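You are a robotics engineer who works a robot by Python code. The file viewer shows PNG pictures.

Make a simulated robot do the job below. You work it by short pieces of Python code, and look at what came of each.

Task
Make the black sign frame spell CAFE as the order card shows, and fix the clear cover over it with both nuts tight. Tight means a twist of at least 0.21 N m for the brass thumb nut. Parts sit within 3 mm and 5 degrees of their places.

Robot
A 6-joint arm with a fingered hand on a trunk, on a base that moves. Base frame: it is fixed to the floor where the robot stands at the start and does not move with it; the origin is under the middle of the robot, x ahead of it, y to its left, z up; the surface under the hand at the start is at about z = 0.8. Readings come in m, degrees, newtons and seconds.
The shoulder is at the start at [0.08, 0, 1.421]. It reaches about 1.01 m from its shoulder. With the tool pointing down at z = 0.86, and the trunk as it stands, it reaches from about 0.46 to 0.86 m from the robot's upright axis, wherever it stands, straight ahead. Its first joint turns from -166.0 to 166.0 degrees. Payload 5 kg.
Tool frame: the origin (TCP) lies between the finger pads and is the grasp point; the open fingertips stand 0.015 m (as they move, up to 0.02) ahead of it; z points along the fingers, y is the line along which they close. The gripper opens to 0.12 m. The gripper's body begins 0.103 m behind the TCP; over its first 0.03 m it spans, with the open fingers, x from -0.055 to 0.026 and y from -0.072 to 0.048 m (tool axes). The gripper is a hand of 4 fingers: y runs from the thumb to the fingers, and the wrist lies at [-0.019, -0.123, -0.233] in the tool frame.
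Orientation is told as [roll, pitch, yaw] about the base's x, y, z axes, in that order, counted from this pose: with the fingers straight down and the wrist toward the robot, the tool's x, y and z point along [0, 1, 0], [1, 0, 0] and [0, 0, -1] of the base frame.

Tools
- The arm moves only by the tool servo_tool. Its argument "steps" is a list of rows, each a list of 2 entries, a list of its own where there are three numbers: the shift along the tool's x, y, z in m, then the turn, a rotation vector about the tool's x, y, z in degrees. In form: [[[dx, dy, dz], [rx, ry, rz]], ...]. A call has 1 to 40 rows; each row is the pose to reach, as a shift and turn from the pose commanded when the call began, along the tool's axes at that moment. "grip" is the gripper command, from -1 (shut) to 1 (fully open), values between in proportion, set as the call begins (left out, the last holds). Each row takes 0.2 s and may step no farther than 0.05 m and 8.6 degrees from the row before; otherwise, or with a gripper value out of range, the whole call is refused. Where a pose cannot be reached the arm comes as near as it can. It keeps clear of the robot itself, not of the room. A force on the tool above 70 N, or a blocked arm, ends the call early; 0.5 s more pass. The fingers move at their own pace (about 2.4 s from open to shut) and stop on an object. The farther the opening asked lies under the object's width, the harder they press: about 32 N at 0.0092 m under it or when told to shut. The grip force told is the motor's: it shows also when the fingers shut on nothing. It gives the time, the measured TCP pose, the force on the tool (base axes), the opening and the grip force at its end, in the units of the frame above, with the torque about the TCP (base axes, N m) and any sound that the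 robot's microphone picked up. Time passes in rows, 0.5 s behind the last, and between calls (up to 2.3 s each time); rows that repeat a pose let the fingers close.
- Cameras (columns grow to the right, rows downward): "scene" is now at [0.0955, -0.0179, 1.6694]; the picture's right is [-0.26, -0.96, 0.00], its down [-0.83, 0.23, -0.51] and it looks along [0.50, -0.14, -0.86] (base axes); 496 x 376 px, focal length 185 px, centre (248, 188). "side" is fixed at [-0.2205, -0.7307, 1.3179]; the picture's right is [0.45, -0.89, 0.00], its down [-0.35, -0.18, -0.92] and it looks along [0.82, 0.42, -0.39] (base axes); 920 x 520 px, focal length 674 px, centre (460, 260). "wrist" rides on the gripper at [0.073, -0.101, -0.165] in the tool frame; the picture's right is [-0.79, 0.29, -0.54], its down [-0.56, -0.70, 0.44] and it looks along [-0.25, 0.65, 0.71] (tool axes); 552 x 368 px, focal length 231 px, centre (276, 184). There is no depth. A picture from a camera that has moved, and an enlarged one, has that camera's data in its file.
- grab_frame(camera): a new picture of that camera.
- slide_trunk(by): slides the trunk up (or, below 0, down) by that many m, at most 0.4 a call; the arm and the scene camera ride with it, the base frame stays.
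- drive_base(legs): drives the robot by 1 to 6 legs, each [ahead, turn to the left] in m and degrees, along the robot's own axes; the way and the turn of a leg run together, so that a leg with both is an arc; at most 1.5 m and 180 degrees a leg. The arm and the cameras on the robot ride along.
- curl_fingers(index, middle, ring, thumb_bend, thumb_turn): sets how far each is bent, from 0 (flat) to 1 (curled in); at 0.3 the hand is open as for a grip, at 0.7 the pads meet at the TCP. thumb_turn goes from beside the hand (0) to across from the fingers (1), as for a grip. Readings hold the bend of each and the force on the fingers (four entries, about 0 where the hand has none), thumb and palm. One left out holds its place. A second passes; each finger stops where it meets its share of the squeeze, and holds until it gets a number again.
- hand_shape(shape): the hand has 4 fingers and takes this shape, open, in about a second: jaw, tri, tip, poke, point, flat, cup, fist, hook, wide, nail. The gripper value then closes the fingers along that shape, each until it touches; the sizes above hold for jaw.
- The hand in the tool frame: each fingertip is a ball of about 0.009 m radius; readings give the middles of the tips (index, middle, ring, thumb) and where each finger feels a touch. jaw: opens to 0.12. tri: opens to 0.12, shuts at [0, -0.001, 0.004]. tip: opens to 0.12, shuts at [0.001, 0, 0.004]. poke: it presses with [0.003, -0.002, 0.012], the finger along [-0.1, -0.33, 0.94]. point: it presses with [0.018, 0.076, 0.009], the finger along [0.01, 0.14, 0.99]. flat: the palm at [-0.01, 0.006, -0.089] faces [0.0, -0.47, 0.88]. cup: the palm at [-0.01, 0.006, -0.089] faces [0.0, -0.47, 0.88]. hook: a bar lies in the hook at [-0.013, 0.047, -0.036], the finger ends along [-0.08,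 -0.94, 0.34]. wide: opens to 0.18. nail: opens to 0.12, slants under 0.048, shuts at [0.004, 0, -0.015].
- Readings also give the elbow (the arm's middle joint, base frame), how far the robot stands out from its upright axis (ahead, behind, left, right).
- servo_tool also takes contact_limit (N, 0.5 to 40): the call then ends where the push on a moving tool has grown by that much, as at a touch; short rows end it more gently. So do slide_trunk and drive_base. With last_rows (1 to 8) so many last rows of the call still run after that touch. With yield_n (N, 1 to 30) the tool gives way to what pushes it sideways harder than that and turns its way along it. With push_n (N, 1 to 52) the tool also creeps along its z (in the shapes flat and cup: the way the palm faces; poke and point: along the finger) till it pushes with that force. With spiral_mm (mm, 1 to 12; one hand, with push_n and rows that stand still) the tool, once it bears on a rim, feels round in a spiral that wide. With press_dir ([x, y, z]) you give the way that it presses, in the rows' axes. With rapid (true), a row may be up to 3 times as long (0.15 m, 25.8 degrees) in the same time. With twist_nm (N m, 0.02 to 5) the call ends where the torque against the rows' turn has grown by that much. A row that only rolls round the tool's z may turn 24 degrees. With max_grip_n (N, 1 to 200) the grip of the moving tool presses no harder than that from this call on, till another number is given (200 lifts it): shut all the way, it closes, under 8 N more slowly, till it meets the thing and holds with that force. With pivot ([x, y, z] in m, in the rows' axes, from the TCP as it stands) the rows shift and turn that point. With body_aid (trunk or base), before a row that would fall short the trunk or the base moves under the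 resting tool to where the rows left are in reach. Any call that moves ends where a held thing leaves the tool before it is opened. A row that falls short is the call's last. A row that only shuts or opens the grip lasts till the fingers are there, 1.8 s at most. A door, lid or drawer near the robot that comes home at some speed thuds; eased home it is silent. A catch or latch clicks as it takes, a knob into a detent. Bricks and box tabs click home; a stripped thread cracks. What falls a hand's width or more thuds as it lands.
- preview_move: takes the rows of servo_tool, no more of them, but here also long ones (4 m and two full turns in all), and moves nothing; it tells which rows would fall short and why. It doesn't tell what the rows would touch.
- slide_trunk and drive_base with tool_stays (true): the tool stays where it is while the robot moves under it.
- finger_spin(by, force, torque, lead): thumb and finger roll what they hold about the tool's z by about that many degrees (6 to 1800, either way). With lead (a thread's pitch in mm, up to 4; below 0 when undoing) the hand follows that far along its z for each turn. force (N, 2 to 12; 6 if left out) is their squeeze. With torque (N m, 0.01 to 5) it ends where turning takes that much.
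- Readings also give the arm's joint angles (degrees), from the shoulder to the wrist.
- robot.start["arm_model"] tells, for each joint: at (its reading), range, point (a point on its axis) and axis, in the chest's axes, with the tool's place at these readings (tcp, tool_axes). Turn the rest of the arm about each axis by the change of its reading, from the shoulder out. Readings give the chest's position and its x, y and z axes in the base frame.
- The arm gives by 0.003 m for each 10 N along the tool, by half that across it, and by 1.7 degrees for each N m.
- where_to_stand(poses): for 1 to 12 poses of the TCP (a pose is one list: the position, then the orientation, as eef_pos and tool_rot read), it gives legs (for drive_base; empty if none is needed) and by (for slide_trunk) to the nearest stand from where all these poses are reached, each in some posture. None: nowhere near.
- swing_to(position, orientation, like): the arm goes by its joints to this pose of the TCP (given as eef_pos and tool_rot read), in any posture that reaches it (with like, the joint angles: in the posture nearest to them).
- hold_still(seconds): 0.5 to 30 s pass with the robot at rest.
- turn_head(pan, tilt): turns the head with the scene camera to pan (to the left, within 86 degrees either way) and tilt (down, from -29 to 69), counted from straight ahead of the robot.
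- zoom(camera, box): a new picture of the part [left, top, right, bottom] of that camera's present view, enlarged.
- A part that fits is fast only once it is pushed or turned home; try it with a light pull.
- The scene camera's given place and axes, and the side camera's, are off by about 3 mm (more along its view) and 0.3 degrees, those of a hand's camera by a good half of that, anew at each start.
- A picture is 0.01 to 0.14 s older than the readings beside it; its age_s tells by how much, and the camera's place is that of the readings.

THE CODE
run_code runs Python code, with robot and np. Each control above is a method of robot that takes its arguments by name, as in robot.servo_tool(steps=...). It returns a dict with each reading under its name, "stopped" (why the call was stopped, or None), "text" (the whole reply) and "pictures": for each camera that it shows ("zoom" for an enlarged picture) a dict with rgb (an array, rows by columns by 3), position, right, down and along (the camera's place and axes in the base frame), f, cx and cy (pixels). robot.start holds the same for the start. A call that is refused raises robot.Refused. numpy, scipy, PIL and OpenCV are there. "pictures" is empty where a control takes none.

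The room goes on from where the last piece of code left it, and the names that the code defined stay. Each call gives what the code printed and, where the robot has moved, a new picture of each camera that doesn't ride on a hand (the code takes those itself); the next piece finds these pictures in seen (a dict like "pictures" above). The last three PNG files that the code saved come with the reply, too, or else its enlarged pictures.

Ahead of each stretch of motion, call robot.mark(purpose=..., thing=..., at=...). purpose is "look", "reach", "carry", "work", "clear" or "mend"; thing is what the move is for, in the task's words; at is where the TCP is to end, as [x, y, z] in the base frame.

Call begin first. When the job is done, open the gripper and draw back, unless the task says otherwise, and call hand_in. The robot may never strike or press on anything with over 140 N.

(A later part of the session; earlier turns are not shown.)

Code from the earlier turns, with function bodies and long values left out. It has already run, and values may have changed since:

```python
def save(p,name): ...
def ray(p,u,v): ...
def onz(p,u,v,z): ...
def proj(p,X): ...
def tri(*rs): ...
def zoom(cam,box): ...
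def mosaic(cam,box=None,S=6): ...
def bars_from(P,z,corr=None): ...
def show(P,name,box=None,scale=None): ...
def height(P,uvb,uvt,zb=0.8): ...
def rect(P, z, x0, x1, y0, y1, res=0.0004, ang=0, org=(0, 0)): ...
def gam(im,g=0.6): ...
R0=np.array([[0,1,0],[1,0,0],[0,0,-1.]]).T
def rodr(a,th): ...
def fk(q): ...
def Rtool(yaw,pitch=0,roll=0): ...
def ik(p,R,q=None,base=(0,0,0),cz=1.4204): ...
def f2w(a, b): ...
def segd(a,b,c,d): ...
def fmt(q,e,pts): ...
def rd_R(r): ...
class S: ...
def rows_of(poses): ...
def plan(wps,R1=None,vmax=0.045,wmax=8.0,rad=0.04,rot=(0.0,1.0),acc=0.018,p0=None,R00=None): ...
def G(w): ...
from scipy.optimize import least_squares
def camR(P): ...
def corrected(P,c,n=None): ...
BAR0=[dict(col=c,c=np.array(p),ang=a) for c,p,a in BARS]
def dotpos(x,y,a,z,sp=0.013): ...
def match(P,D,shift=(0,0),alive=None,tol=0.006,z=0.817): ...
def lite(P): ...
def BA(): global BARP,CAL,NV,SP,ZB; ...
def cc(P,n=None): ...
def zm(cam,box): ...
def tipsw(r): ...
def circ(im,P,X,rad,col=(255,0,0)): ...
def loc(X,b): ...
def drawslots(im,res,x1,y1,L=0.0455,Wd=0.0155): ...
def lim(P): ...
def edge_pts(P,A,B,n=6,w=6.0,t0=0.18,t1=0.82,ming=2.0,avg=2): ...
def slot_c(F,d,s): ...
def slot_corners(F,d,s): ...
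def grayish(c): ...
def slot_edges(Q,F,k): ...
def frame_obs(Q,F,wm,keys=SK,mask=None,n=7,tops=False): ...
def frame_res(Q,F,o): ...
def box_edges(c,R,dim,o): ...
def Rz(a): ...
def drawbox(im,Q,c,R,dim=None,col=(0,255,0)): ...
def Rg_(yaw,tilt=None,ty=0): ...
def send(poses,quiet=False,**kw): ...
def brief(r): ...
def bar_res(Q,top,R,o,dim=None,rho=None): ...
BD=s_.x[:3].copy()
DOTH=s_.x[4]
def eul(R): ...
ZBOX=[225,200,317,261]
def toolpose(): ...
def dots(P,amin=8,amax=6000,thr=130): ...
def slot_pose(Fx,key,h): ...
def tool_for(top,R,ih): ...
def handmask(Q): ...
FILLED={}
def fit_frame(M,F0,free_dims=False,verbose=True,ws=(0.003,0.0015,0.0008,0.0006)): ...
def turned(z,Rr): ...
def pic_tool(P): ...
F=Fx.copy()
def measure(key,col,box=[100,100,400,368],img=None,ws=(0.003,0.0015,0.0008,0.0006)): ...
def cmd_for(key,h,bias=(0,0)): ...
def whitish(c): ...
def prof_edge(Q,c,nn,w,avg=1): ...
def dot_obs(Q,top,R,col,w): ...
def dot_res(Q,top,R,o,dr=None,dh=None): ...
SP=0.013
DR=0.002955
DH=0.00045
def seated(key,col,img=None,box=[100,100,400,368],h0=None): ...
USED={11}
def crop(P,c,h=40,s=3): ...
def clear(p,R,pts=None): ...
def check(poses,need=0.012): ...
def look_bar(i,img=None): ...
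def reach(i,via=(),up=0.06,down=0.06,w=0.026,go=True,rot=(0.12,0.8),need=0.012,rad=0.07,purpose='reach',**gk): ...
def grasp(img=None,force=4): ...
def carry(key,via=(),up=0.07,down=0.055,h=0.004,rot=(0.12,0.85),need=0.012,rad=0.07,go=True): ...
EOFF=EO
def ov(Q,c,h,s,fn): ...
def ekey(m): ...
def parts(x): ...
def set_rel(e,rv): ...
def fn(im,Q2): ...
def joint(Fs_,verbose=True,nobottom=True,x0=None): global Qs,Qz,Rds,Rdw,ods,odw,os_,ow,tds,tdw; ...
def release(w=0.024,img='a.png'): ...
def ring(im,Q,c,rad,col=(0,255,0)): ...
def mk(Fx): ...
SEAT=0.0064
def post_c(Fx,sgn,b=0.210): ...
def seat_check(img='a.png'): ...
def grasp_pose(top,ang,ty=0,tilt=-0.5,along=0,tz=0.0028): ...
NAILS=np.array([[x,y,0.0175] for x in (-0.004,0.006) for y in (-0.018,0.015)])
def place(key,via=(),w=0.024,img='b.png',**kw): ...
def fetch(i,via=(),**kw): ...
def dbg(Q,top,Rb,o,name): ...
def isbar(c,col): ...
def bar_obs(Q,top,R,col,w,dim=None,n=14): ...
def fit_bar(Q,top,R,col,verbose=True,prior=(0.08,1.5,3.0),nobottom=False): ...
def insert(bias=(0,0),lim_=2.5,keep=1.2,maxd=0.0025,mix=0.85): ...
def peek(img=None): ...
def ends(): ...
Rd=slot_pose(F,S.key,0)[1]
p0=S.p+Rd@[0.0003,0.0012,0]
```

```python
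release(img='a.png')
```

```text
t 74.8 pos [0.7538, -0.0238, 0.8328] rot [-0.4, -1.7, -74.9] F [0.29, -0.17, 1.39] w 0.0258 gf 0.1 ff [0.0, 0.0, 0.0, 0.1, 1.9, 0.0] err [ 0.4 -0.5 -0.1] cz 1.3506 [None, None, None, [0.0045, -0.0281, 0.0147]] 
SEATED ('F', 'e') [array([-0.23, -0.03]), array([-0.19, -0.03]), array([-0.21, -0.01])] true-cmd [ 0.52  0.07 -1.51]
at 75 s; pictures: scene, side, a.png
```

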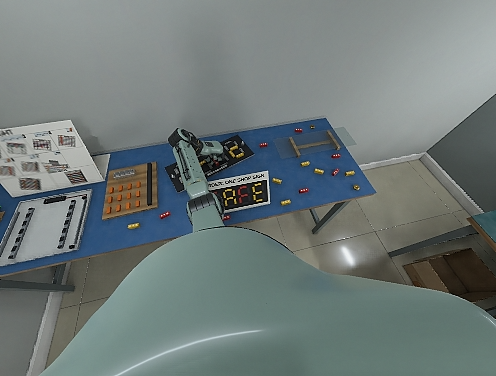

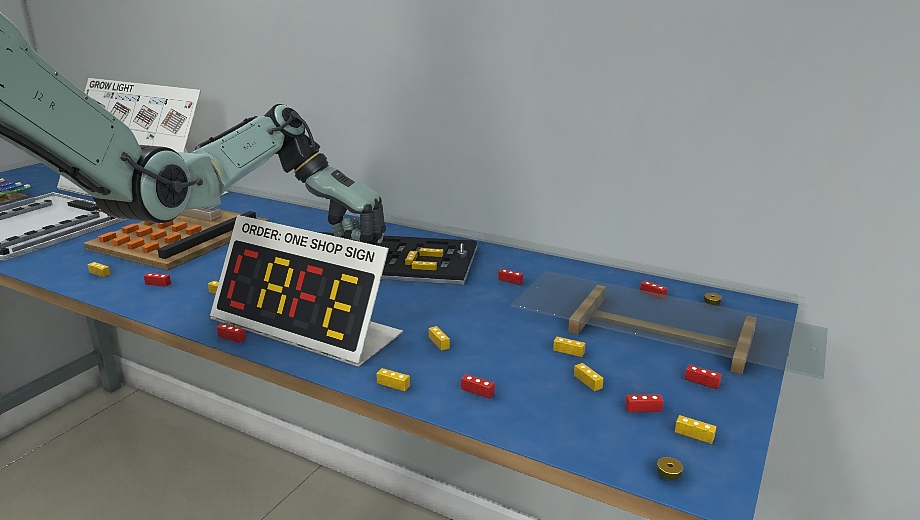

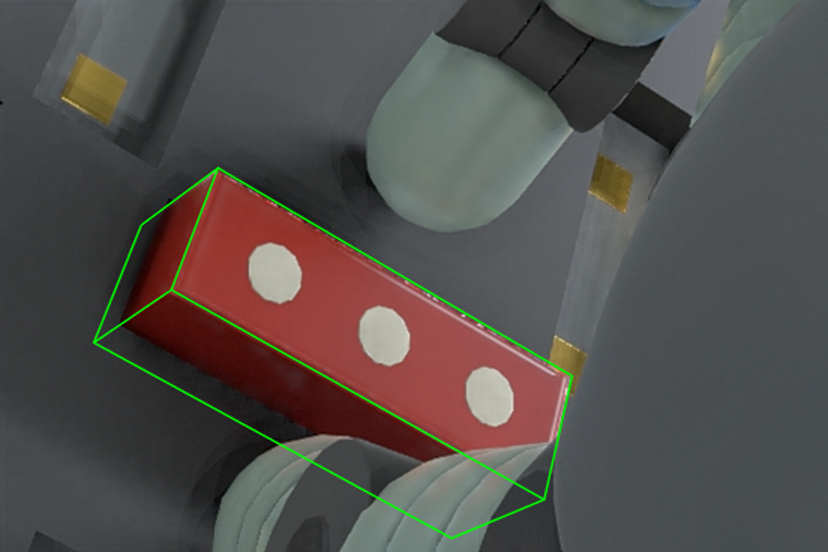

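```python
S.p=S.p+[0,0,-0.0014]
def place(key,via=(),w=0.024,img='b.png',**kw):
    S.offF=np.r_[S.neu,0]
    carry(key,via=via,h=0.0045,**kw)
    S.ih=S.ih0
    e=measure(S.key,S.col)
    assert abs(e[:2]).max()<0.003 and 0.002<e[2]<0.008
    r=insert(bias=(-0.00005,0.00015))
    e,sl=peek('a.png')
    if r['stopped']: S.p=S.p+[0,0,S.offF[2]]
    else: S.neu=0.75*S.neu+0.25*S.offF[:2]
    assert e[2]<0.0009 and abs(e[:2]).max()<0.0013 and all(np.linalg.norm(s_)<8 for s_ in sl),'check the insertion'
    assert release(w,img=img)
fetch(9,via=[[0.66,-0.31,0.90]])
place(('F','f'),via=[[0.67,-0.31,0.90]])
```

```text
rows 17 ik 0.0000 forearm-card 0.119 hand-card 0.067 upper j6min -97 j4min 60 dq 12
t 78.6 pos [0.4681, -0.4069, 0.8191] rot [-0.2, -0.5, -6.2] F [-0.1, 1.1, -0.2] w 0.0235 gf 0.0 ff [0.1, 0.0, 0.0, 0.0, 0.0, 0.1] err [0.3 1.2 0.4] cz 1.3506  
bar fit {'nd': 108, 'ne': 75, 'med': 0.16, 'inl': 0.98} [ 0.06 -0.01]
to grasp pose mm [-0.11  0.04  0.12] dyaw 0.08 true-cmd [-0.47 -0.02  0.15]
t 79.7 pos [0.4682, -0.407, 0.8194] rot [-0.3, -0.6, -6.2] F [0.01, -0.22, 0.32] w 0.0094 gf 3.6 ff [4.7, 0.0, 0.0, 0.0, 4.6, 0.1] err [0.4 1.1 0.7] cz 1.3505 [[0.0017, 0.0066, 0.0057], None, None, [0.0011, -0.0065, 0.0044]] 
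bar fit {'nd': 74, 'ne': 70, 'med': 0.14, 'inl': 0.99} [0.08 0.  ]
in hand [ 0.82 -0.69  2.29] [0.31 1.4  3.37] world [ 0.4678 -0.4084  0.8163] [ 0.01  0.89 -2.9 ] bar yaw -3.8
rows 18 ik 0.0000 forearm-card 0.137 hand-card 0.068 body j6min -93 j4min 19 dq 11
t 83.8 pos [0.814, -0.0038, 0.8372] rot [-0.2, -1.4, -75.5] F [-0.2, 0.3, 0.2] w 0.0111 gf 4.7 ff [4.3, 0.1, 0.0, 0.1, 4.2, 0.0] err [ 0.2 -0.1  0.3] cz 1.3506 [[0.0018, 0.0074, 0.0049], None, None, [0.0009, -0.0074, 0.0037]] 
frame fit {'n': 211, 'med': 0.06, 'inl': 1.0} d mm [-1.44  0.26 -0.05] deg [-0.04 -0.07 -0.01]
bar fit {'nd': 83, 'ne': 65, 'med': 0.17, 'inl': 0.99} [-0.23  0.  ]
in hand [ 1.29 -0.41  1.51] [0.65 1.56 3.51] | bar vs slot mm [0.26 0.3  4.47] [0.24 0.18 0.21] | true-cmd [ 0.79  0.58 -0.81]
end height 0.29
t 85.0 pos [0.8148, -0.0038, 0.8334] rot [-0.3, -1.4, -75.5] F [-0.5, -1.0, 0.3] w 0.0111 gf 4.2 ff [4.1, 0.1, 0.0, 0.2, 4.3, 0.0] err [ 1.4 -0.2  0.7] cz 1.3506 [[0.0016, 0.0068, 0.0054], None, None, [0.0014, -0.0069, 0.0041]] 
inserted: bar vs slot mm [ 0.02 -0.04  0.62] [0.22 0.22 0.24] dot slip px [array([-0.3,  0.2]), array([ 0.1, -0.2])] true-cmd [ 0.82  0.54 -0.49]
t 86.5 pos [0.815, -0.0038, 0.8337] rot [-0.2, -1.4, -75.5] F [-0.14, 0.12, -0.02] w 0.0222 gf 0.0 ff [0.0, 0.0, 0.0, 0.0, 0.0, 0.0] err [ 1.6 -0.2  1. ] cz 1.3506  
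SEATED ('F', 'f') [array([-0.39,  0.23]), array([-0.28,  0.23])] true-cmd [ 0.99  0.5  -0.29]
at 86 s; pictures: scene, side, a.png, b.png
```

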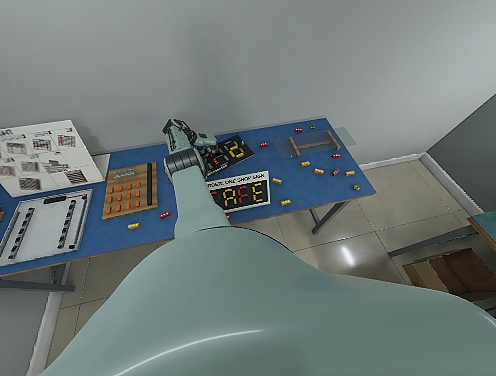

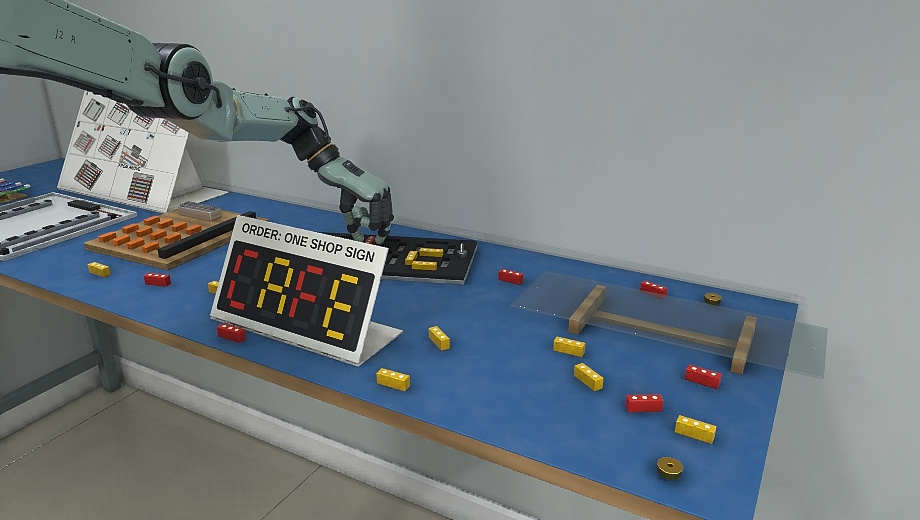

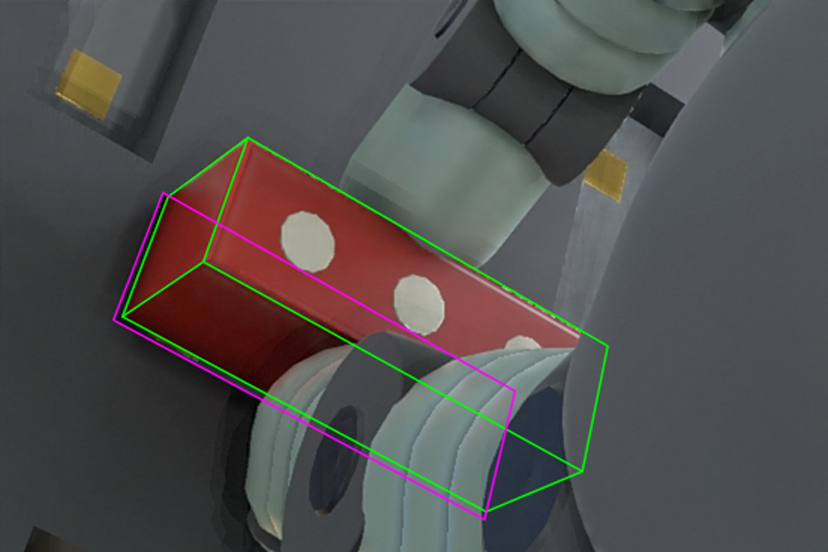

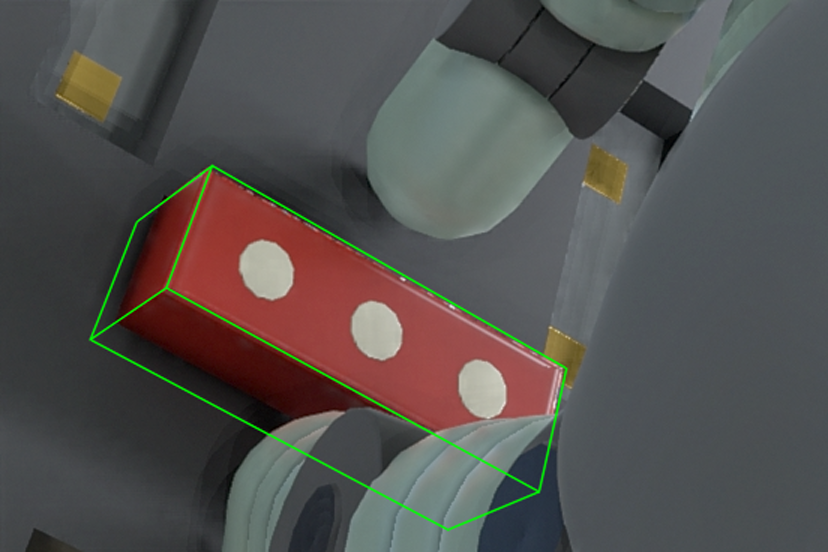

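```python
fetch(5,via=[[0.68,-0.33,0.90]])
place(('A','c'),via=[[0.68,-0.31,0.90]],w=0.019)
```

```text
rows 19 ik 0.0000 forearm-card 0.138 hand-card 0.086 body j6min -92 j4min 27 dq 13
t 90.9 pos [0.5564, -0.5327, 0.8191] rot [-0.1, -0.4, -35.9] F [0.0, -0.6, 0.1] w 0.0242 gf 0.0 ff [0.0, 0.1, 0.0, 0.1, 0.0, 0.1] err [1.1 0.7 0.4] cz 1.3506  
bar fit {'nd': 108, 'ne': 101, 'med': 0.13, 'inl': 0.99} [-0.28 -0.  ]
to grasp pose mm [-0.45  0.25  0.09] dyaw 0.11 true-cmd [-0.08 -0.24  0.13]
t 92.5 pos [0.555, -0.5328, 0.8198] rot [0.0, -0.6, -36.0] F [0.11, 0.18, 0.36] w 0.0083 gf 4.3 ff [5.0, 0.1, 0.1, 0.1, 4.9, 0.1] err [0.1 0.3 1. ] cz 1.3506 [[0.0019, 0.0059, 0.0049], None, None, [0.0007, -0.0083, 0.0044]] 
bar fit {'nd': 77, 'ne': 74, 'med': 0.1, 'inl': 0.99} [-0.3  -0.01]
in hand [ 0.92 -1.02  2.72] [0.32 2.82 3.58] world [ 0.5538 -0.5323  0.8153] [  0.04   2.27 -32.43] bar yaw -33.7
rows 19 ik 0.0000 forearm-card 0.116 hand-card 0.076 body j6min -100 j4min 59 dq 7
t 96.6 pos [0.7415, 0.011, 0.8375] rot [-0.1, -2.8, -75.7] F [0.1, 0.6, -0.5] w 0.0057 gf 4.0 ff [4.8, 0.0, 0.1, 0.1, 4.9, 0.0] err [-0.3  0.3  0.2] cz 1.3506 [[0.0015, 0.0066, 0.0052], None, None, [0.0018, -0.0077, 0.0043]] 
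Traceback (most recent call last):
  File "code65", line 2, in <module>
    place(('A','c'),via=[[0.68,-0.31,0.90]],w=0.019)
    ~~~~~^^^^^^^^^^^^^^^^^^^^^^^^^^^^^^^^^^^^^^^^^^^
  File "code64", line 4, in place
    carry(key,via=via,h=0.0045,**kw)
    ~~~~~^^^^^^^^^^^^^^^^^^^^^^^^^^^
  File "code40", line 9, in carry
    r=send(poses);assert not r['stopped'] and r['gripper_width']>0.007
                         ^^^^^^^^^^^^^^^^^^^^^^^^^^^^^^^^^^^^^^^^^^^^^
AssertionError
at 97 s; pictures: scene, side, 566_zoom.png, 568_zoom.png
```

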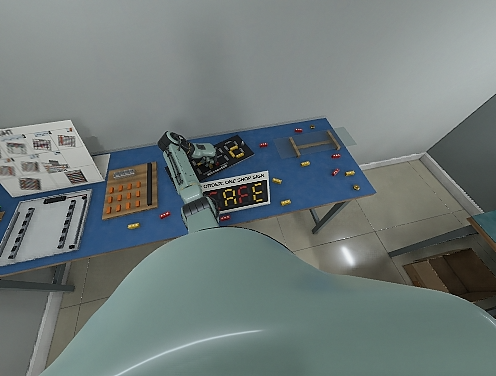

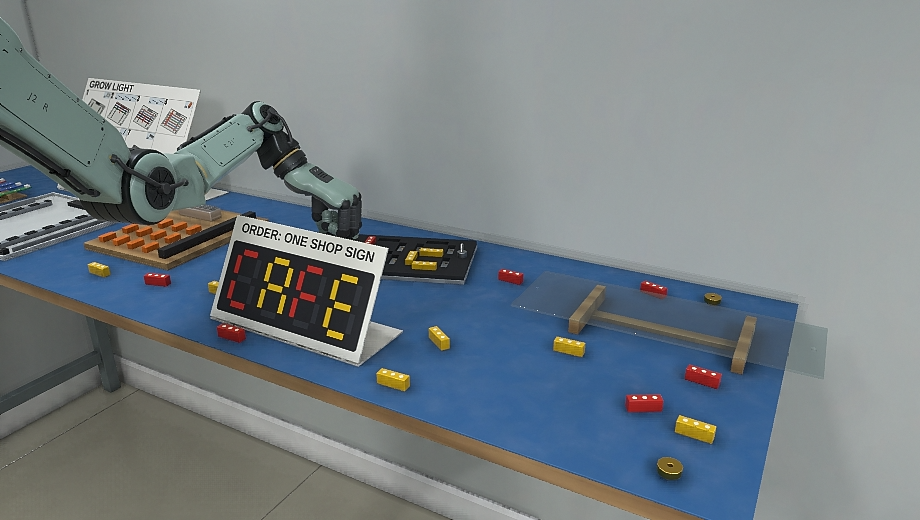

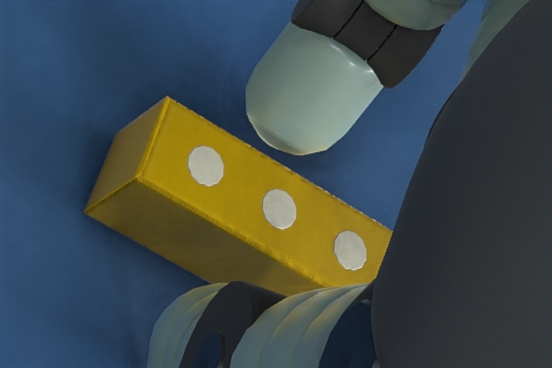

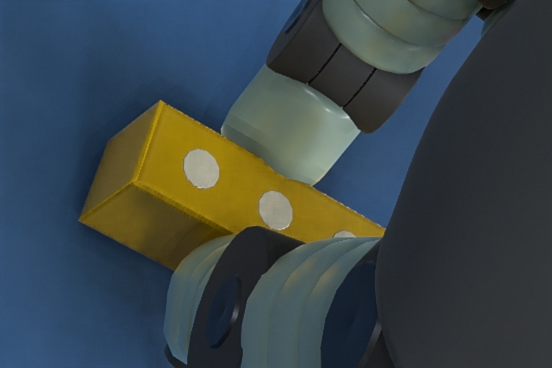

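```python
def holding(r):
    t=r.get('touch');return bool(t) and t[0] is not None and t[3] is not None and t[0][1]-t[3][1]>0.009 and r['finger forces'][0]>1.5
def carry(key,via=(),up=0.07,down=0.055,h=0.004,rot=(0.12,0.85),need=0.012,rad=0.07,go=True):
    pt,Rt=tool_for(*slot_pose(F,key,h),S.ih);pt=pt-S.offF
    up=np.array([0,0,up]) if np.isscalar(up) else np.array(up)
    poses=plan([S.p+up]+list(via)+[pt+[0,0,down],pt+[0,0,0.0045]],Rt,rad=rad,rot=rot)+[(pt,Rt)]
    ok=check(poses,need)
    if not go or not ok: print(np.array([p for p,R in poses]));assert not go;return poses
    robot.mark(purpose='carry',thing={'Y':'yellow','R':'red'}[S.col]+' bar',at=list(map(float,pt-[0,0,h+0.001])))
    S.key=key
    r=send(poses);assert not r['stopped'] and holding(r)
def grasp(img=None,force=4):
    d=S.g['d'];Rn=Rz(S.g['dyaw'])@S.R if abs(S.g['dyaw'])>np.radians(0.5) else S.R
    poses=[(S.p+d,Rn)]*4 if np.linalg.norm(d)>0.0006 or abs(d[2])>0.0003 else [(S.p,S.R)]
    r=send(poses,grip=-1,max_grip_n=force)
    if not holding(r) and r['gripper_width']>0.011: r=send([(S.p,S.R)],grip=-1,max_grip_n=force)
    assert holding(r),'no hold'
    col=BAR0[S.i]['col'];z=zm('wrist',ZBOX);Q=cc(z);tp,tR=pic_tool(z)
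    top,Rb,o=fit_bar(Q,np.r_[BARP[S.i][:2],ZB-DOTH],Rz(BARP[S.i][2]),col,prior=(0.08,1.5,3))
    S.ih=(tR.T@(top-tp),tR.T@Rb);S.ih0=S.ih;S.col=col;USED.add(S.i)
    print('in hand',np.round(S.ih[0]*1e3,2),eul(R0@S.ih[1]),'world',top,eul(Rb),'bar yaw',round(np.degrees(BARP[S.i][2]),1))
    if img:
        im=z['rgb'].copy();drawbox(im,Q,top-Rb[:,2]*BD[2]/2,Rb);show(im,img,scale=1.5)
def finish(w=0.024,img='b.png'):
    S.ih=S.ih0
    e=measure(S.key,S.col)
    assert abs(e[:2]).max()<0.003 and 0.002<e[2]<0.008
    r=insert(bias=(-0.00005,0.00015))
    e,sl=peek('a.png')
    if r['stopped']: S.p=S.p+[0,0,S.offF[2]]
    else: S.neu=0.75*S.neu+0.25*S.offF[:2]
    assert e[2]<0.0009 and abs(e[:2]).max()<0.0013 and all(np.linalg.norm(s_)<8 for s_ in sl),'check the insertion'
    assert release(w,img=img)
def place(key,via=(),w=0.024,img='b.png',**kw):
    S.offF=np.r_[S.neu,0];carry(key,via=via,h=0.0045,**kw);finish(w,img)
S.key=('A','c');finish(0.019)
```

```text
frame fit {'n': 259, 'med': 0.07, 'inl': 0.98} d mm [-0.6  -0.13 -0.64] deg [-0.04  0.    0.05]
bar fit {'nd': 23, 'ne': 37, 'med': 0.1, 'inl': 0.98} [-0.33 -0.01]
Traceback (most recent call last):
  File "code66", line 36, in <module>
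    S.key=('A','c');finish(0.019)
                    ~~~~~~^^^^^^^
  File "code66", line 26, in finish
    e=measure(S.key,S.col)
  File "code30", line 9, in measure
    top,Rb,ob=fit_bar(Qz,tp+tR@S.ih[0],tR@S.ih[1],col)
              ~~~~~~~^^^^^^^^^^^^^^^^^^^^^^^^^^^^^^^^^
  File "code58", line 39, in fit_bar
    S.bq=q;assert q['nd']>30 and q['ne']>(5 if nobottom else 20) and q['inl']>0.75,'poor bar fit'
                  ^^^^^^^^^^^^^^^^^^^^^^^^^^^^^^^^^^^^^^^^^^^^^^^^^^^^^^^^^^^^^^^^
AssertionError: poor bar fit
at 97 s; pictures: 576_zoom.png, 577_zoom.png, 578_zoom.png
```

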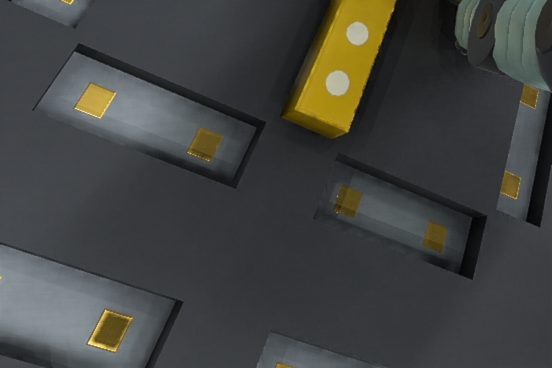

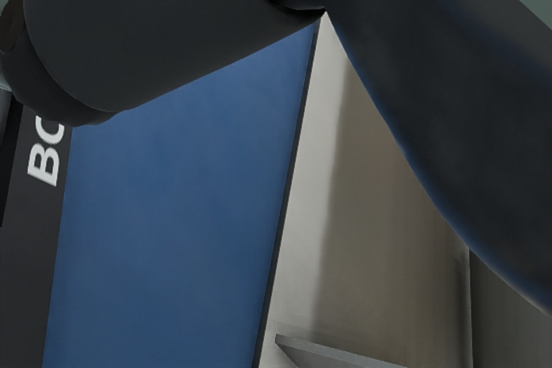

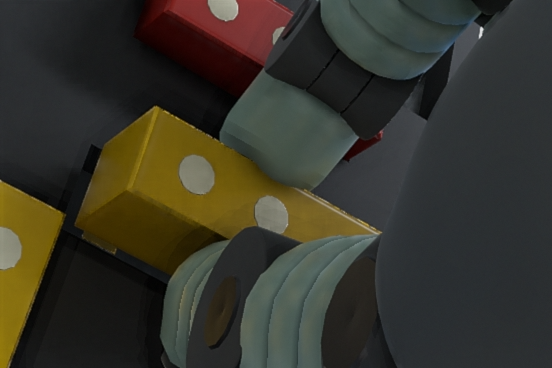

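```python
def whitish(c): return c.min()>70 and c.max()-c.min()<0.25*c.max()+8 and c[0]>c[1]-8
S.ih=S.ih0
e=measure(S.key,S.col)
dbg(S.m['Qz'],S.m['top'],S.m['Rb'],bar_obs(S.m['Qz'],S.m['top'],S.m['Rb'],'Y',2.5,n=20),'a.png')
print(S.r['fingertips'])
```

```text
frame fit {'n': 259, 'med': 0.07, 'inl': 0.98} d mm [-0.6  -0.13 -0.64] deg [-0.04  0.    0.04]
bar fit {'nd': 63, 'ne': 26, 'med': 0.12, 'inl': 1.0} [-0.43 -0.01]
in hand [ 1.04 -1.76  3.23] [0.32 1.97 4.05] | bar vs slot mm [-0.85 -0.43  3.82] [-0.09 -0.79  0.46] | true-cmd [ 0.3   0.86 -0.13]
[[0.0018, 0.012, 0.0059], [-0.0113, -0.0039, -0.0654], [-0.0332, -0.0059, -0.0744], [0.0002, -0.0161, 0.0037]]
at 97 s; pictures: a.png
```

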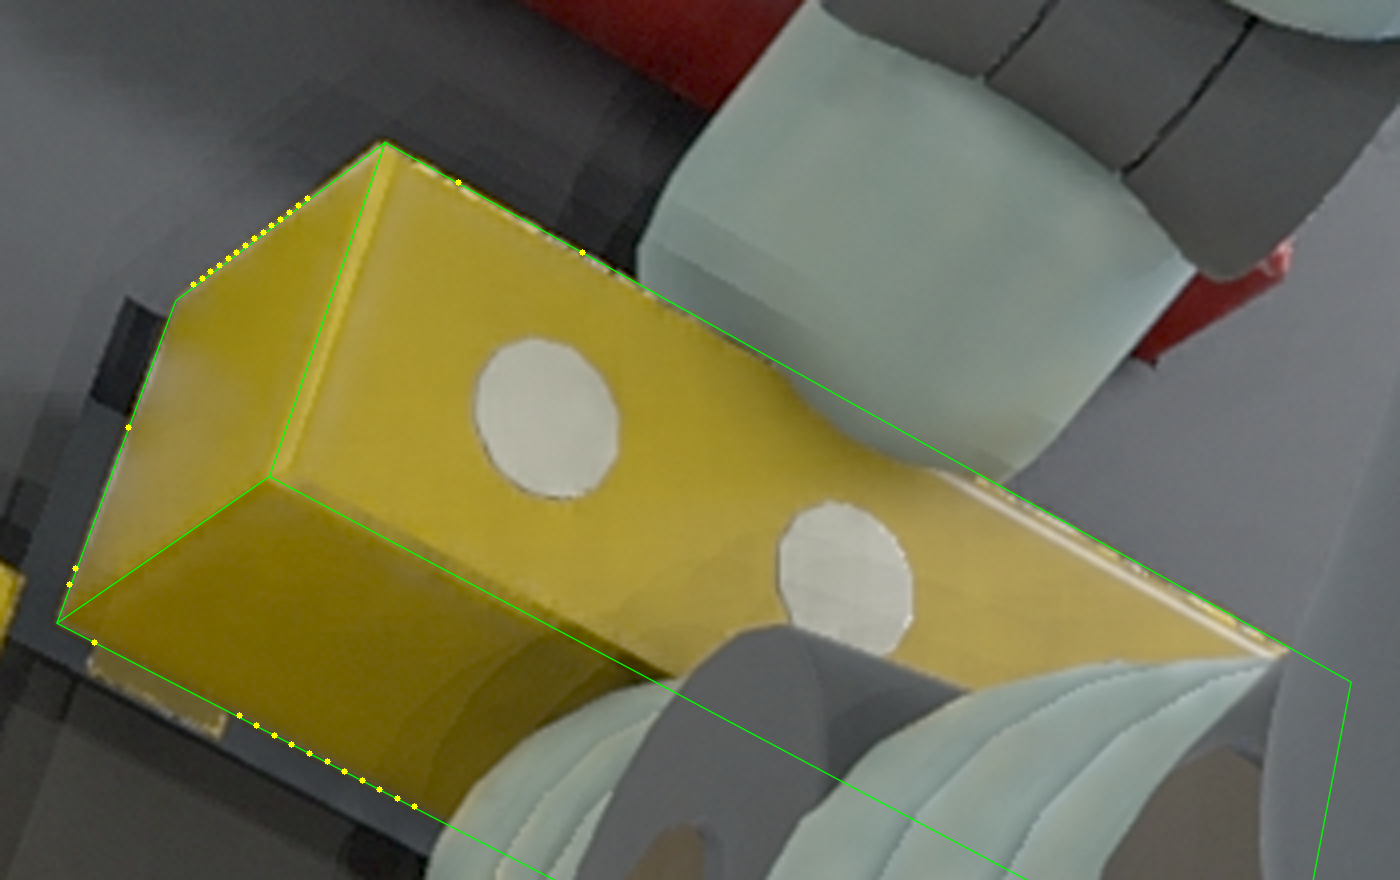

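```python
def set_nails():
    global NAILS
    t=np.array(S.r['fingertips']);NAILS=np.array([[x+t[0][0],t[0][1]+0.002,max(t[0][2]+0.0128,0.0173)] for x in (-0.005,0.005)]+[[x+t[3][0],t[3][1]-0.003,max(t[3][2]+0.0133,0.017)] for x in (-0.005,0.005)])
def seat_check(img='a.png'):
    M=mosaic('wrist',[100,100,400,368],S=3);z=zm('wrist',ZBOX)
    Q,Fx,Rr,o,rr=fit_frame(M,F,verbose=False);Qz=turned(z,Rr)
    td,Rd=slot_pose(Fx,S.key,-SEAT)
    U=proj(Qz,np.array([td+Rd@[0,k*SP,DH] for k in (-1,0,1)]));out={}
    for thr in (80,100,125,150):
      for d in dots(Qz,amin=400,amax=9000,thr=thr):
        e=np.linalg.norm(U-d[:2],axis=1)
        if e.min()<45 and d[2]==S.col and e.argmin() not in out: out[e.argmin()]=Rd.T@(onz(Qz,d[0],d[1],td[2]+DH)-td)-[0,(e.argmin()-1)*SP,DH]
    ok=len(out)>=2 and max(np.linalg.norm(o_) for o_ in out.values())<0.0009
    print('SEATED' if ok else 'NOT SURE',S.key,[np.round(o_[:2]*1e3,2) for o_ in out.values()])
    if img:
        im=gam(z['rgb'],0.75).copy();drawbox(im,Qz,td-Rd[:,2]*BD[2]/2,Rd);show(im,img,scale=1.5)
    if ok: FILLED[S.key]=S.col
    return ok
def finish(w=0.024,img='b.png',remeasure=True):
    if remeasure: S.ih=S.ih0;measure(S.key,S.col)
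    e=S.m['e'];assert abs(e[:2]).max()<0.003 and 0.002<e[2]<0.008
    set_nails();r=insert(bias=(-0.00005,0.00015))
    e,sl=peek('a.png')
    if r['stopped']: S.p=S.p+[0,0,S.offF[2]]
    else: S.neu=0.75*S.neu+0.25*S.offF[:2]
    assert e[2]<0.0009 and abs(e[:2]).max()<0.0013 and all(np.linalg.norm(s_)<8 for s_ in sl),'check the insertion'
    assert release(w,img=img)
finish(0.019,remeasure=False)
```

```text
end height -1.44
t 97.8 pos [0.7436, 0.0101, 0.8338] rot [0.0, -2.8, -76.2] F [-0.7, 0.8, 0.4] w 0.0057 gf 4.7 ff [4.8, 0.0, 0.1, 0.1, 5.7, 0.1] err [ 1.5 -0.2  1.7] cz 1.3506 [[0.0029, 0.0047, 0.0052], None, None, [0.0019, -0.0087, 0.0049]] 
inserted: bar vs slot mm [ 0.27  0.38 -1.28] [-0.01 -0.79 -0.01] dot slip px [array([-0.9,  0.9])] true-cmd [1.13 0.41 0.03]
t 99.3 pos [0.7433, 0.0099, 0.834] rot [0.0, -2.7, -76.2] F [0.08, 0.15, 0.98] w 0.0228 gf 0.0 ff [0.0, 0.0, 0.0, 0.0, 0.8, 0.1] err [ 1.2 -0.4  1.9] cz 1.3506 [None, None, None, [0.0047, -0.0277, 0.0163]] 
SEATED ('A', 'c') [array([-0.41,  0.17]), array([-0.33,  0.14])]
at 99 s; pictures: scene, side, a.png, b.png
```

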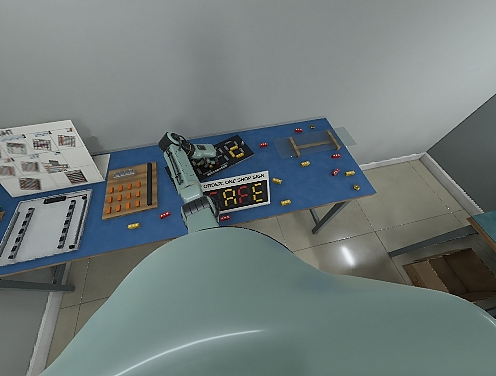

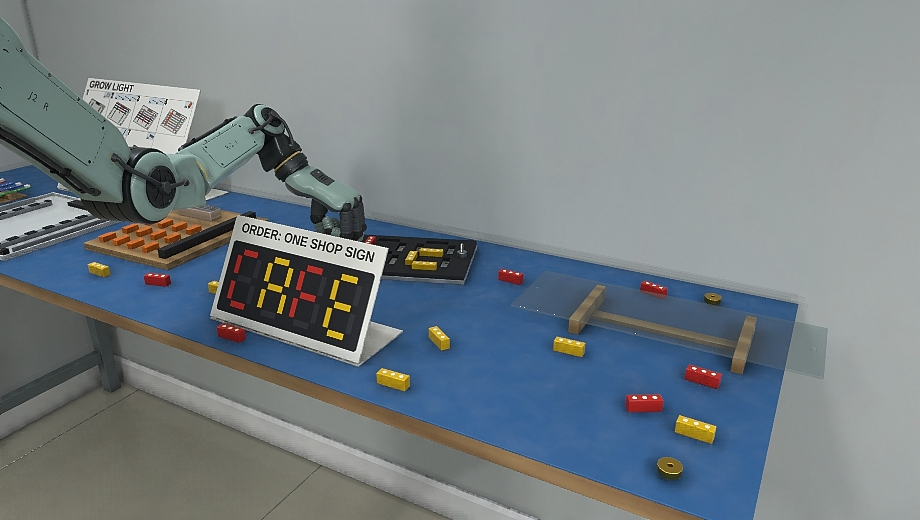

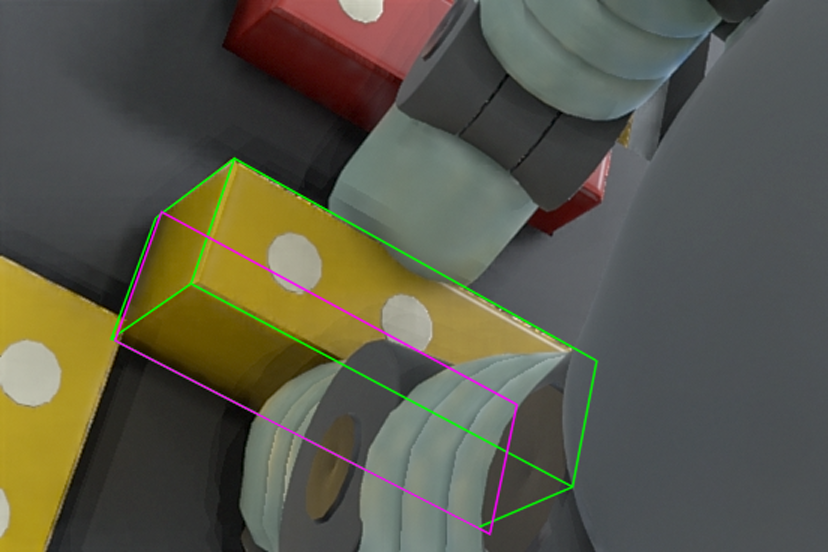

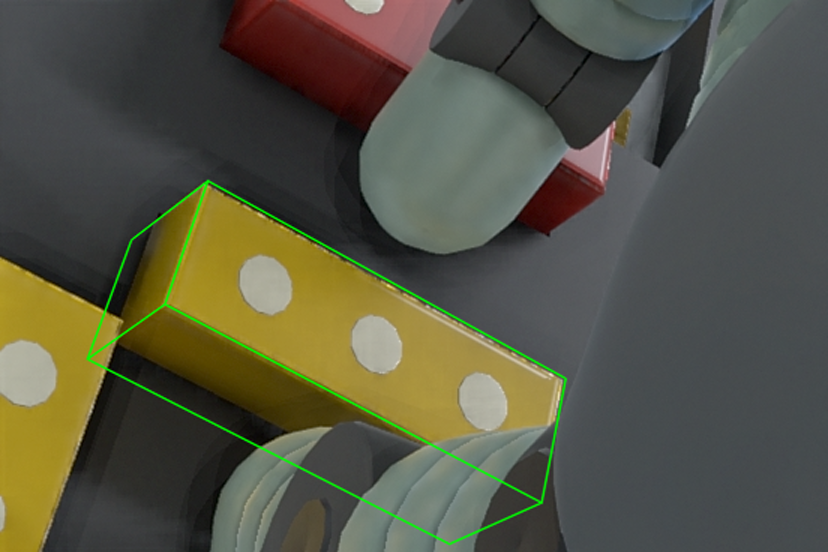

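```python
def reach(i,via=(),up=0.06,down=0.06,w=None,go=True,rot=(0.12,0.8),need=0.012,rad=0.07,purpose='reach',**gk):
    S.gk=gk;pg,Rg=grasp_pose(np.r_[BARP[i][:2],ZB-DOTH],BARP[i][2],**gk);pg=pg-S.off
    down=np.array([0,0,down]) if np.isscalar(down) else np.array(down)
    poses=plan([S.p+[0,0,up]]+list(via)+[pg+down,pg+[0,0,0.0045]],Rg,rad=rad,rot=rot)+[(pg,Rg)]
    ok=check(poses,need)
    if not go or not ok:
        if go: print(np.array([p for p,R in poses]))
        assert not go;return poses
    robot.mark(purpose=purpose,thing={'Y':'yellow','R':'red'}[BAR0[i]['col']]+' bar',at=list(map(float,pg)))
    S.i=i
    r=send(poses,**({} if w is None else dict(grip=G(w))));assert not r['stopped']
for i,opts in ((12,[dict(ty=0),dict(ty=5),dict(ty=8),dict(ty=-5)]),(13,[dict(ty=0)]),(15,[dict(ty=0),dict(ty=-8),dict(ty=-12,along=0.004),dict(ty=8)]),(14,[dict(),dict(tilt=-4),dict(tilt=-7)])):
    for o_ in opts:
        pg,Rg=grasp_pose(np.r_[BARP[i][:2],ZB-DOTH],BARP[i][2],**o_)
        d={}
        for dz in (0,0.02,0.04,0.06):
            for k,v in clear(pg+[0,0,dz],Rg).items(): d[k]=min(d.get(k,9),v)
        print(i,o_,{k:round(float(v)*1e3) for k,v in d.items() if v<0.035})
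poses=reach(12,via=[[0.70,-0.20,0.90],[0.66,-0.33,0.89]],go=False,ty=5)
```

```text
12 {'ty': 0} {'mid': 26, 'upper': 12, 'body': 3, 'cam': 23, 'fl1': 24}
12 {'ty': 5} {'mid': 28, 'upper': 16, 'body': 12, 'cam': 32}
12 {'ty': 8} {'mid': 29, 'upper': 18, 'body': 17}
12 {'ty': -5} {'mid': 24, 'upper': 5, 'body': 0, 'cam': 13, 'fl1': 12}
13 {'ty': 0} {}
15 {'ty': 0} {'curled': 0, 'body': 0}
15 {'ty': -8} {'curled': 2, 'body': 11}
15 {'ty': -12, 'along': 0.004} {'curled': 9, 'body': 23}
15 {'ty': 8} {'upper': 25, 'curled': 0, 'body': 0}
14 {} {'tips': 0, 'mid': 0, 'upper': 2, 'curled': 0}
14 {'tilt': -4} {'tips': 0, 'mid': 2, 'upper': 5, 'curled': 2}
14 {'tilt': -7} {'tips': 0, 'mid': 4, 'upper': 9, 'curled': 5}
rows 15 ik 0.0000 forearm-card 0.123 hand-card 0.011 body j6min -100 j4min 61 dq 9
at 99 s; pictures: none, as the robot has not moved
```

```python
fetch(12,via=[[0.71,-0.20,0.90],[0.66,-0.345,0.89]],ty=8,down=[0.006,-0.010,0.06],rot=(0.1,0.7))
place(('A','b'),via=[[0.67,-0.33,0.90],[0.74,-0.15,0.90]],w=0.019,up=[0.012,-0.012,0.07],rot=(0.25,0.85))
```

```text
rows 16 ik 0.0000 forearm-card 0.122 hand-card 0.017 body j6min -99 j4min 60 dq 9
t 102.8 pos [0.5568, -0.3011, 0.819] rot [7.7, -0.5, -38.1] F [-0.8, 0.4, 0.7] w 0.0211 gf 0.0 ff [0.0, 0.0, 0.0, 0.0, 0.0, 0.0] err [ 0.  -0.4  0.3] cz 1.3506  
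bar fit {'nd': 54, 'ne': 13, 'med': 0.14, 'inl': 0.97} [-0.22 -0.  ]
Traceback (most recent call last):
  File "code70", line 1, in <module>
    fetch(12,via=[[0.71,-0.20,0.90],[0.66,-0.345,0.89]],ty=8,down=[0.006,-0.010,0.06],rot=(0.1,0.7))
    ~~~~~^^^^^^^^^^^^^^^^^^^^^^^^^^^^^^^^^^^^^^^^^^^^^^^^^^^^^^^^^^^^^^^^^^^^^^^^^^^^^^^^^^^^^^^^^^^
  File "code56", line 5, in fetch
    d=look_bar(i);assert abs(d).max()<0.004
  File "code37", line 25, in look_bar
    top,Rb,o=fit_bar(Q,np.r_[BARP[i][:2],ZB-DOTH],Rz(BARP[i][2]),BAR0[i]['col'],prior=(0.03,0.03,3))
             ~~~~~~~^^^^^^^^^^^^^^^^^^^^^^^^^^^^^^^^^^^^^^^^^^^^^^^^^^^^^^^^^^^^^^^^^^^^^^^^^^^^^^^^
  File "code58", line 39, in fit_bar
    S.bq=q;assert q['nd']>30 and q['ne']>(5 if nobottom else 20) and q['inl']>0.75,'poor bar fit'
                  ^^^^^^^^^^^^^^^^^^^^^^^^^^^^^^^^^^^^^^^^^^^^^^^^^^^^^^^^^^^^^^^^
AssertionError: poor bar fit
at 103 s; pictures: scene, side, 607_zoom.png
```

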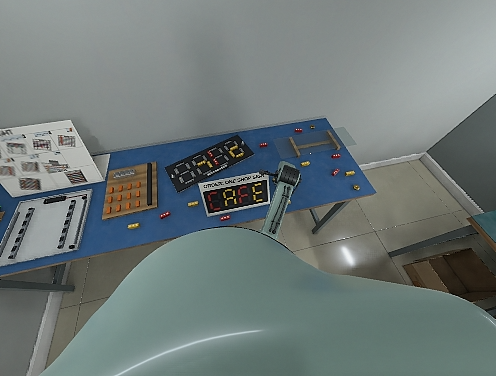

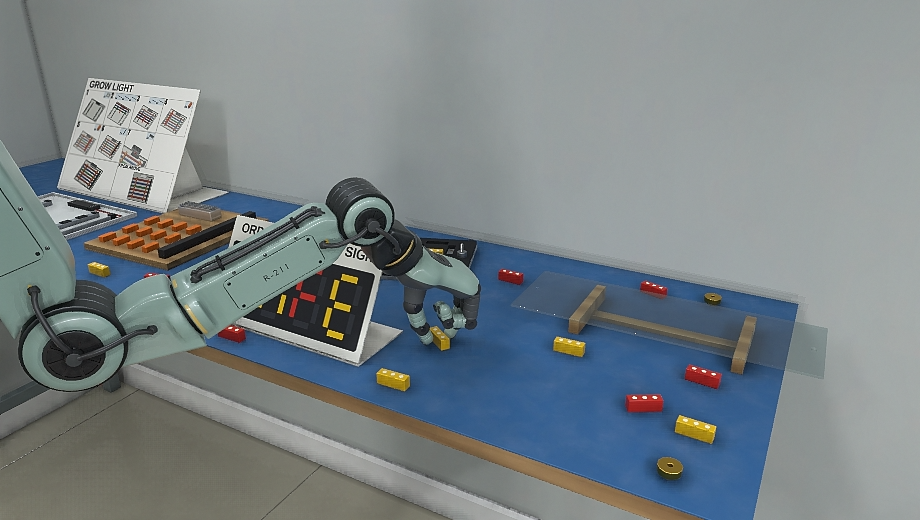

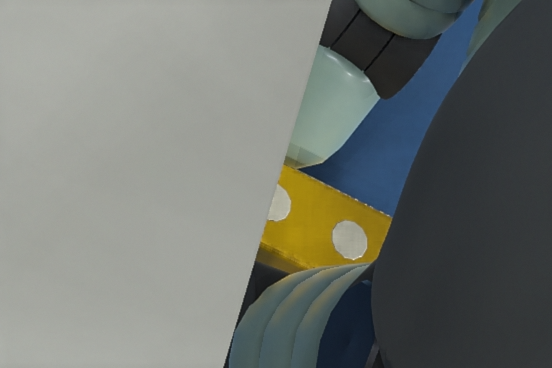

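```python
z=zm('wrist',ZBOX);Q=cc(z);tp,tR=pic_tool(z);lim(Q)
top0=np.r_[BARP[12][:2],ZB-DOTH];Rb=Rz(BARP[12][2]);x=np.zeros(3)
for w in (12,6,3):
    od=dot_obs(Q,top0+x,Rb,'Y',w);od=od[(od[:,0]<0.5)&(od[:,3]>283-(od[:,4]-165)*0.235+3)]
    x=least_squares(lambda x:np.r_[dot_res(Q,top0+x,Rb,od,DR,DH)-0.2,x/0.002],x,x_scale=1e-3,loss='soft_l1').x
pg,Rg=grasp_pose(top0+x,BARP[12][2],**S.gk);print(len(od),x*1e3,(pg-tp)*1e3)
d=np.clip(pg-tp,-0.001,0.001);assert abs(pg-tp).max()<0.002
r=send([(S.p+d,S.R)]*4 if abs(d).max()>0.0005 else [(S.p,S.R)],grip=-1,max_grip_n=4);print(holding(r))
zs=zm('side',[370,295,524,382]);Qs=cc(zs,NV[1]);EO=EOFF;EOFF={}
try: top,Rb,o=fit_bar(Qs,top0,Rb,'Y',prior=(0.1,2,3));print(top-top0,eul(Rb),np.degrees(BARP[12][2]))
finally: EOFF=EO
show(ov(Qs,proj(Qs,top)+[0,10],90,5,lambda im,Q2:drawbox(im,Q2,top-Rb[:,2]*BD[2]/2,Rb)),'a.png')
```

```text
51 [ 0.2533  0.8449 -0.3064] [ 0.6107  0.6413 -0.1163]
t 104.4 pos [0.5572, -0.3008, 0.8202] rot [7.7, -0.6, -38.1] F [-0.05, 0.09, 0.75] w 0.0088 gf 4.1 ff [4.1, 0.0, 0.0, 0.1, 4.2, 0.1] err [-0.2 -0.7  1.7] cz 1.3506 [[0.0023, 0.0069, 0.0054], None, None, [0.0001, -0.0061, 0.0045]] 
True
bar fit {'nd': 97, 'ne': 89, 'med': 0.11, 'inl': 0.99} [-0.11 -0.03]
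[-0.0018 -0.001   0.0014] [  0.12  -0.23 -34.19] -35.83079452113787
at 104 s; pictures: scene, side, a.png
```

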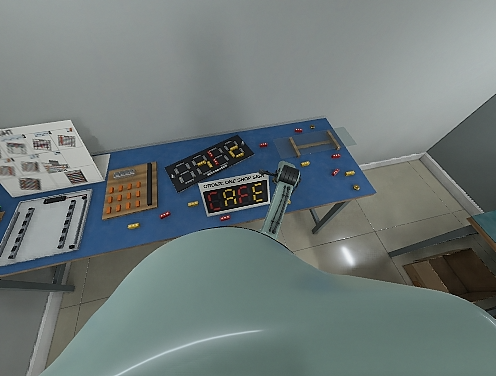

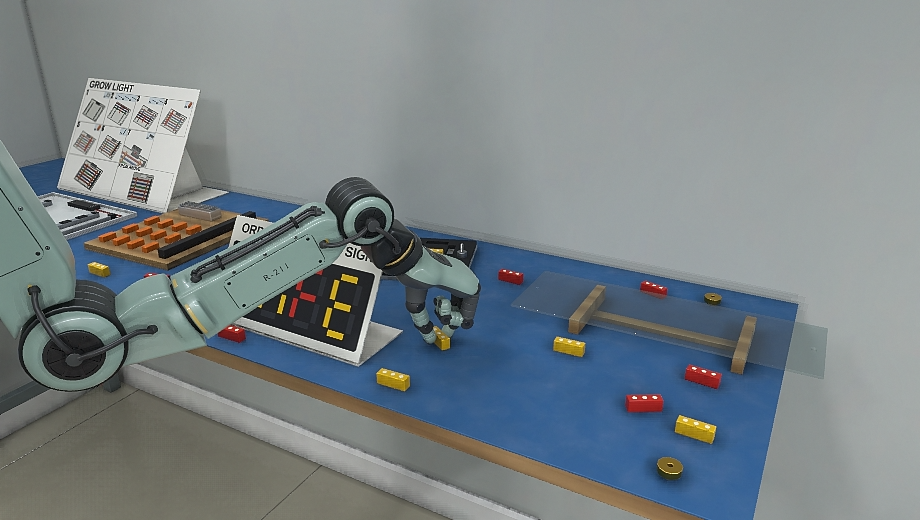

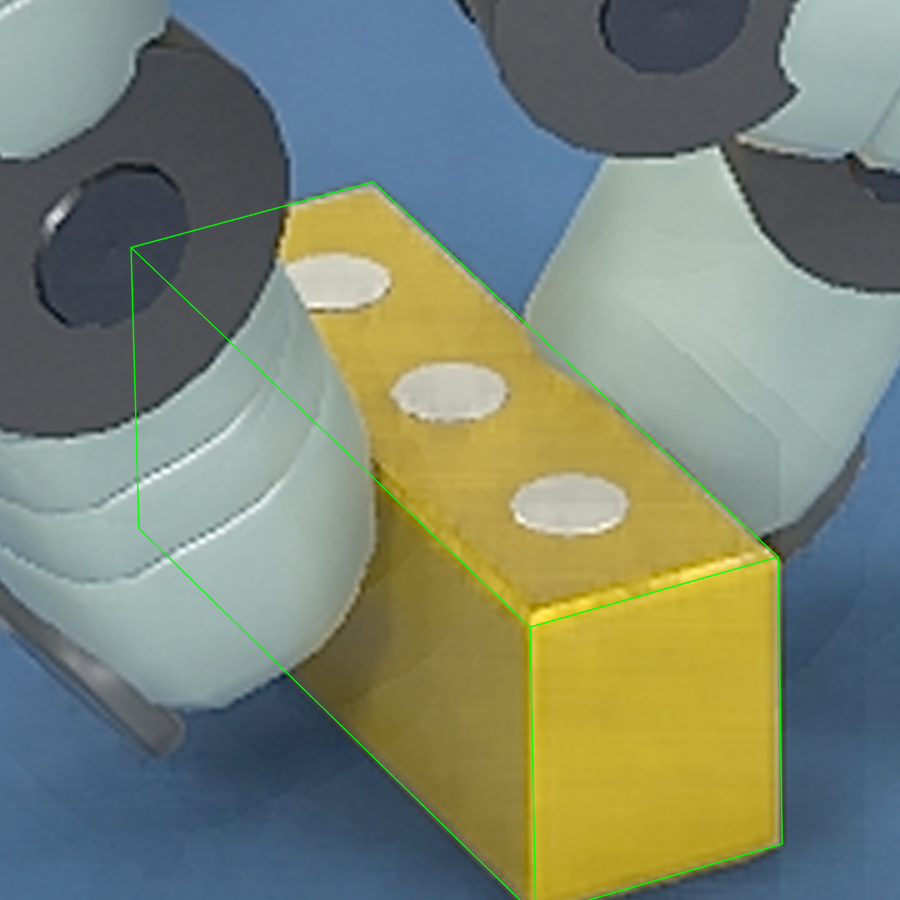

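```python
S.ih=(tR.T@(top0+x-(tp+d))+[0.0004,-0.0008,-0.0002],tR.T@Rb);S.ih0=S.ih;S.col='Y';USED.add(12);print(S.ih[0],eul(R0@S.ih[1]))
S.offF=np.r_[S.neu,0]
carry(('A','b'),via=[[0.67,-0.335,0.90],[0.75,-0.15,0.90]],h=0.0045,up=[0.012,-0.014,0.07],rot=(0.25,0.85))
measure(S.key,S.col)
dbg(S.m['Qz'],S.m['top'],S.m['Rb'],bar_obs(S.m['Qz'],S.m['top'],S.m['Rb'],'Y',2.5,n=20),'c.png')
assert S.bq['inl']>0.9
finish(0.019,remeasure=False)
```

```text
[ 0.0012 -0.0008  0.0026] [-7.59  0.77  3.86]
rows 16 ik 0.0000 forearm-card 0.134 hand-card 0.023 body j6min -91 j4min 46 dq 9
t 108.1 pos [0.8023, 0.0306, 0.8385] rot [7.7, -0.4, -76.1] F [-0.3, 0.1, 0.0] w 0.01 gf 4.3 ff [4.3, 0.0, 0.0, 0.0, 4.4, 0.1] err [0.2 0.2 1.5] cz 1.3505 [[0.0021, 0.0086, 0.0048], None, None, [0.001, -0.0058, 0.0043]] 
frame fit {'n': 209, 'med': 0.07, 'inl': 1.0} d mm [-0.5  0.2  0.2] deg [-0.   -0.07 -0.04]
bar fit {'nd': 75, 'ne': 55, 'med': 0.19, 'inl': 0.95} [-0.41 -0.01]
in hand [1.47 0.17 3.  ] [-7.55  4.03  1.92] | bar vs slot mm [-0.4   0.2   3.79] [ 0.01  3.39 -1.37] | true-cmd [ 0.8   0.95 -0.4 ]
end height -0.83
t 109.3 pos [0.8019, 0.0306, 0.8337] rot [7.8, -2.3, -75.0] F [0.9, 0.5, 0.8] w 0.0091 gf 4.0 ff [3.9, 0.0, 0.0, 0.0, 4.1, 0.0] err [ 0.1 -0.4  1.3] cz 1.3506 [[0.0019, 0.0073, 0.0055], None, None, [0.0012, -0.0057, 0.0032]] 
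inserted: bar vs slot mm [-0.2   0.22 -0.28] [ 0.07  1.56 -0.36] dot slip px [array([-4.3,  4.8])] true-cmd [1.06 0.67 0.15]
t 110.8 pos [0.8016, 0.0303, 0.8333] rot [7.8, -2.2, -75.0] F [0.45, 0.29, 0.0] w 0.0167 gf 0.1 ff [0.0, 0.1, 0.0, 0.0, 0.0, 0.0] err [-0.2 -0.7  0.9] cz 1.3506  
NOT SURE ('A', 'b') [array([0.62, 1.56]), array([1.94, 0.99]), array([3.3, 0.1])]
Traceback (most recent call last):
  File "code72", line 7, in <module>
    finish(0.019,remeasure=False)
    ~~~~~~^^^^^^^^^^^^^^^^^^^^^^^
  File "code68", line 27, in finish
    assert release(w,img=img)
           ~~~~~~~^^^^^^^^^^^
AssertionError
at 111 s; pictures: scene, side, c.png, a.png, b.png
```

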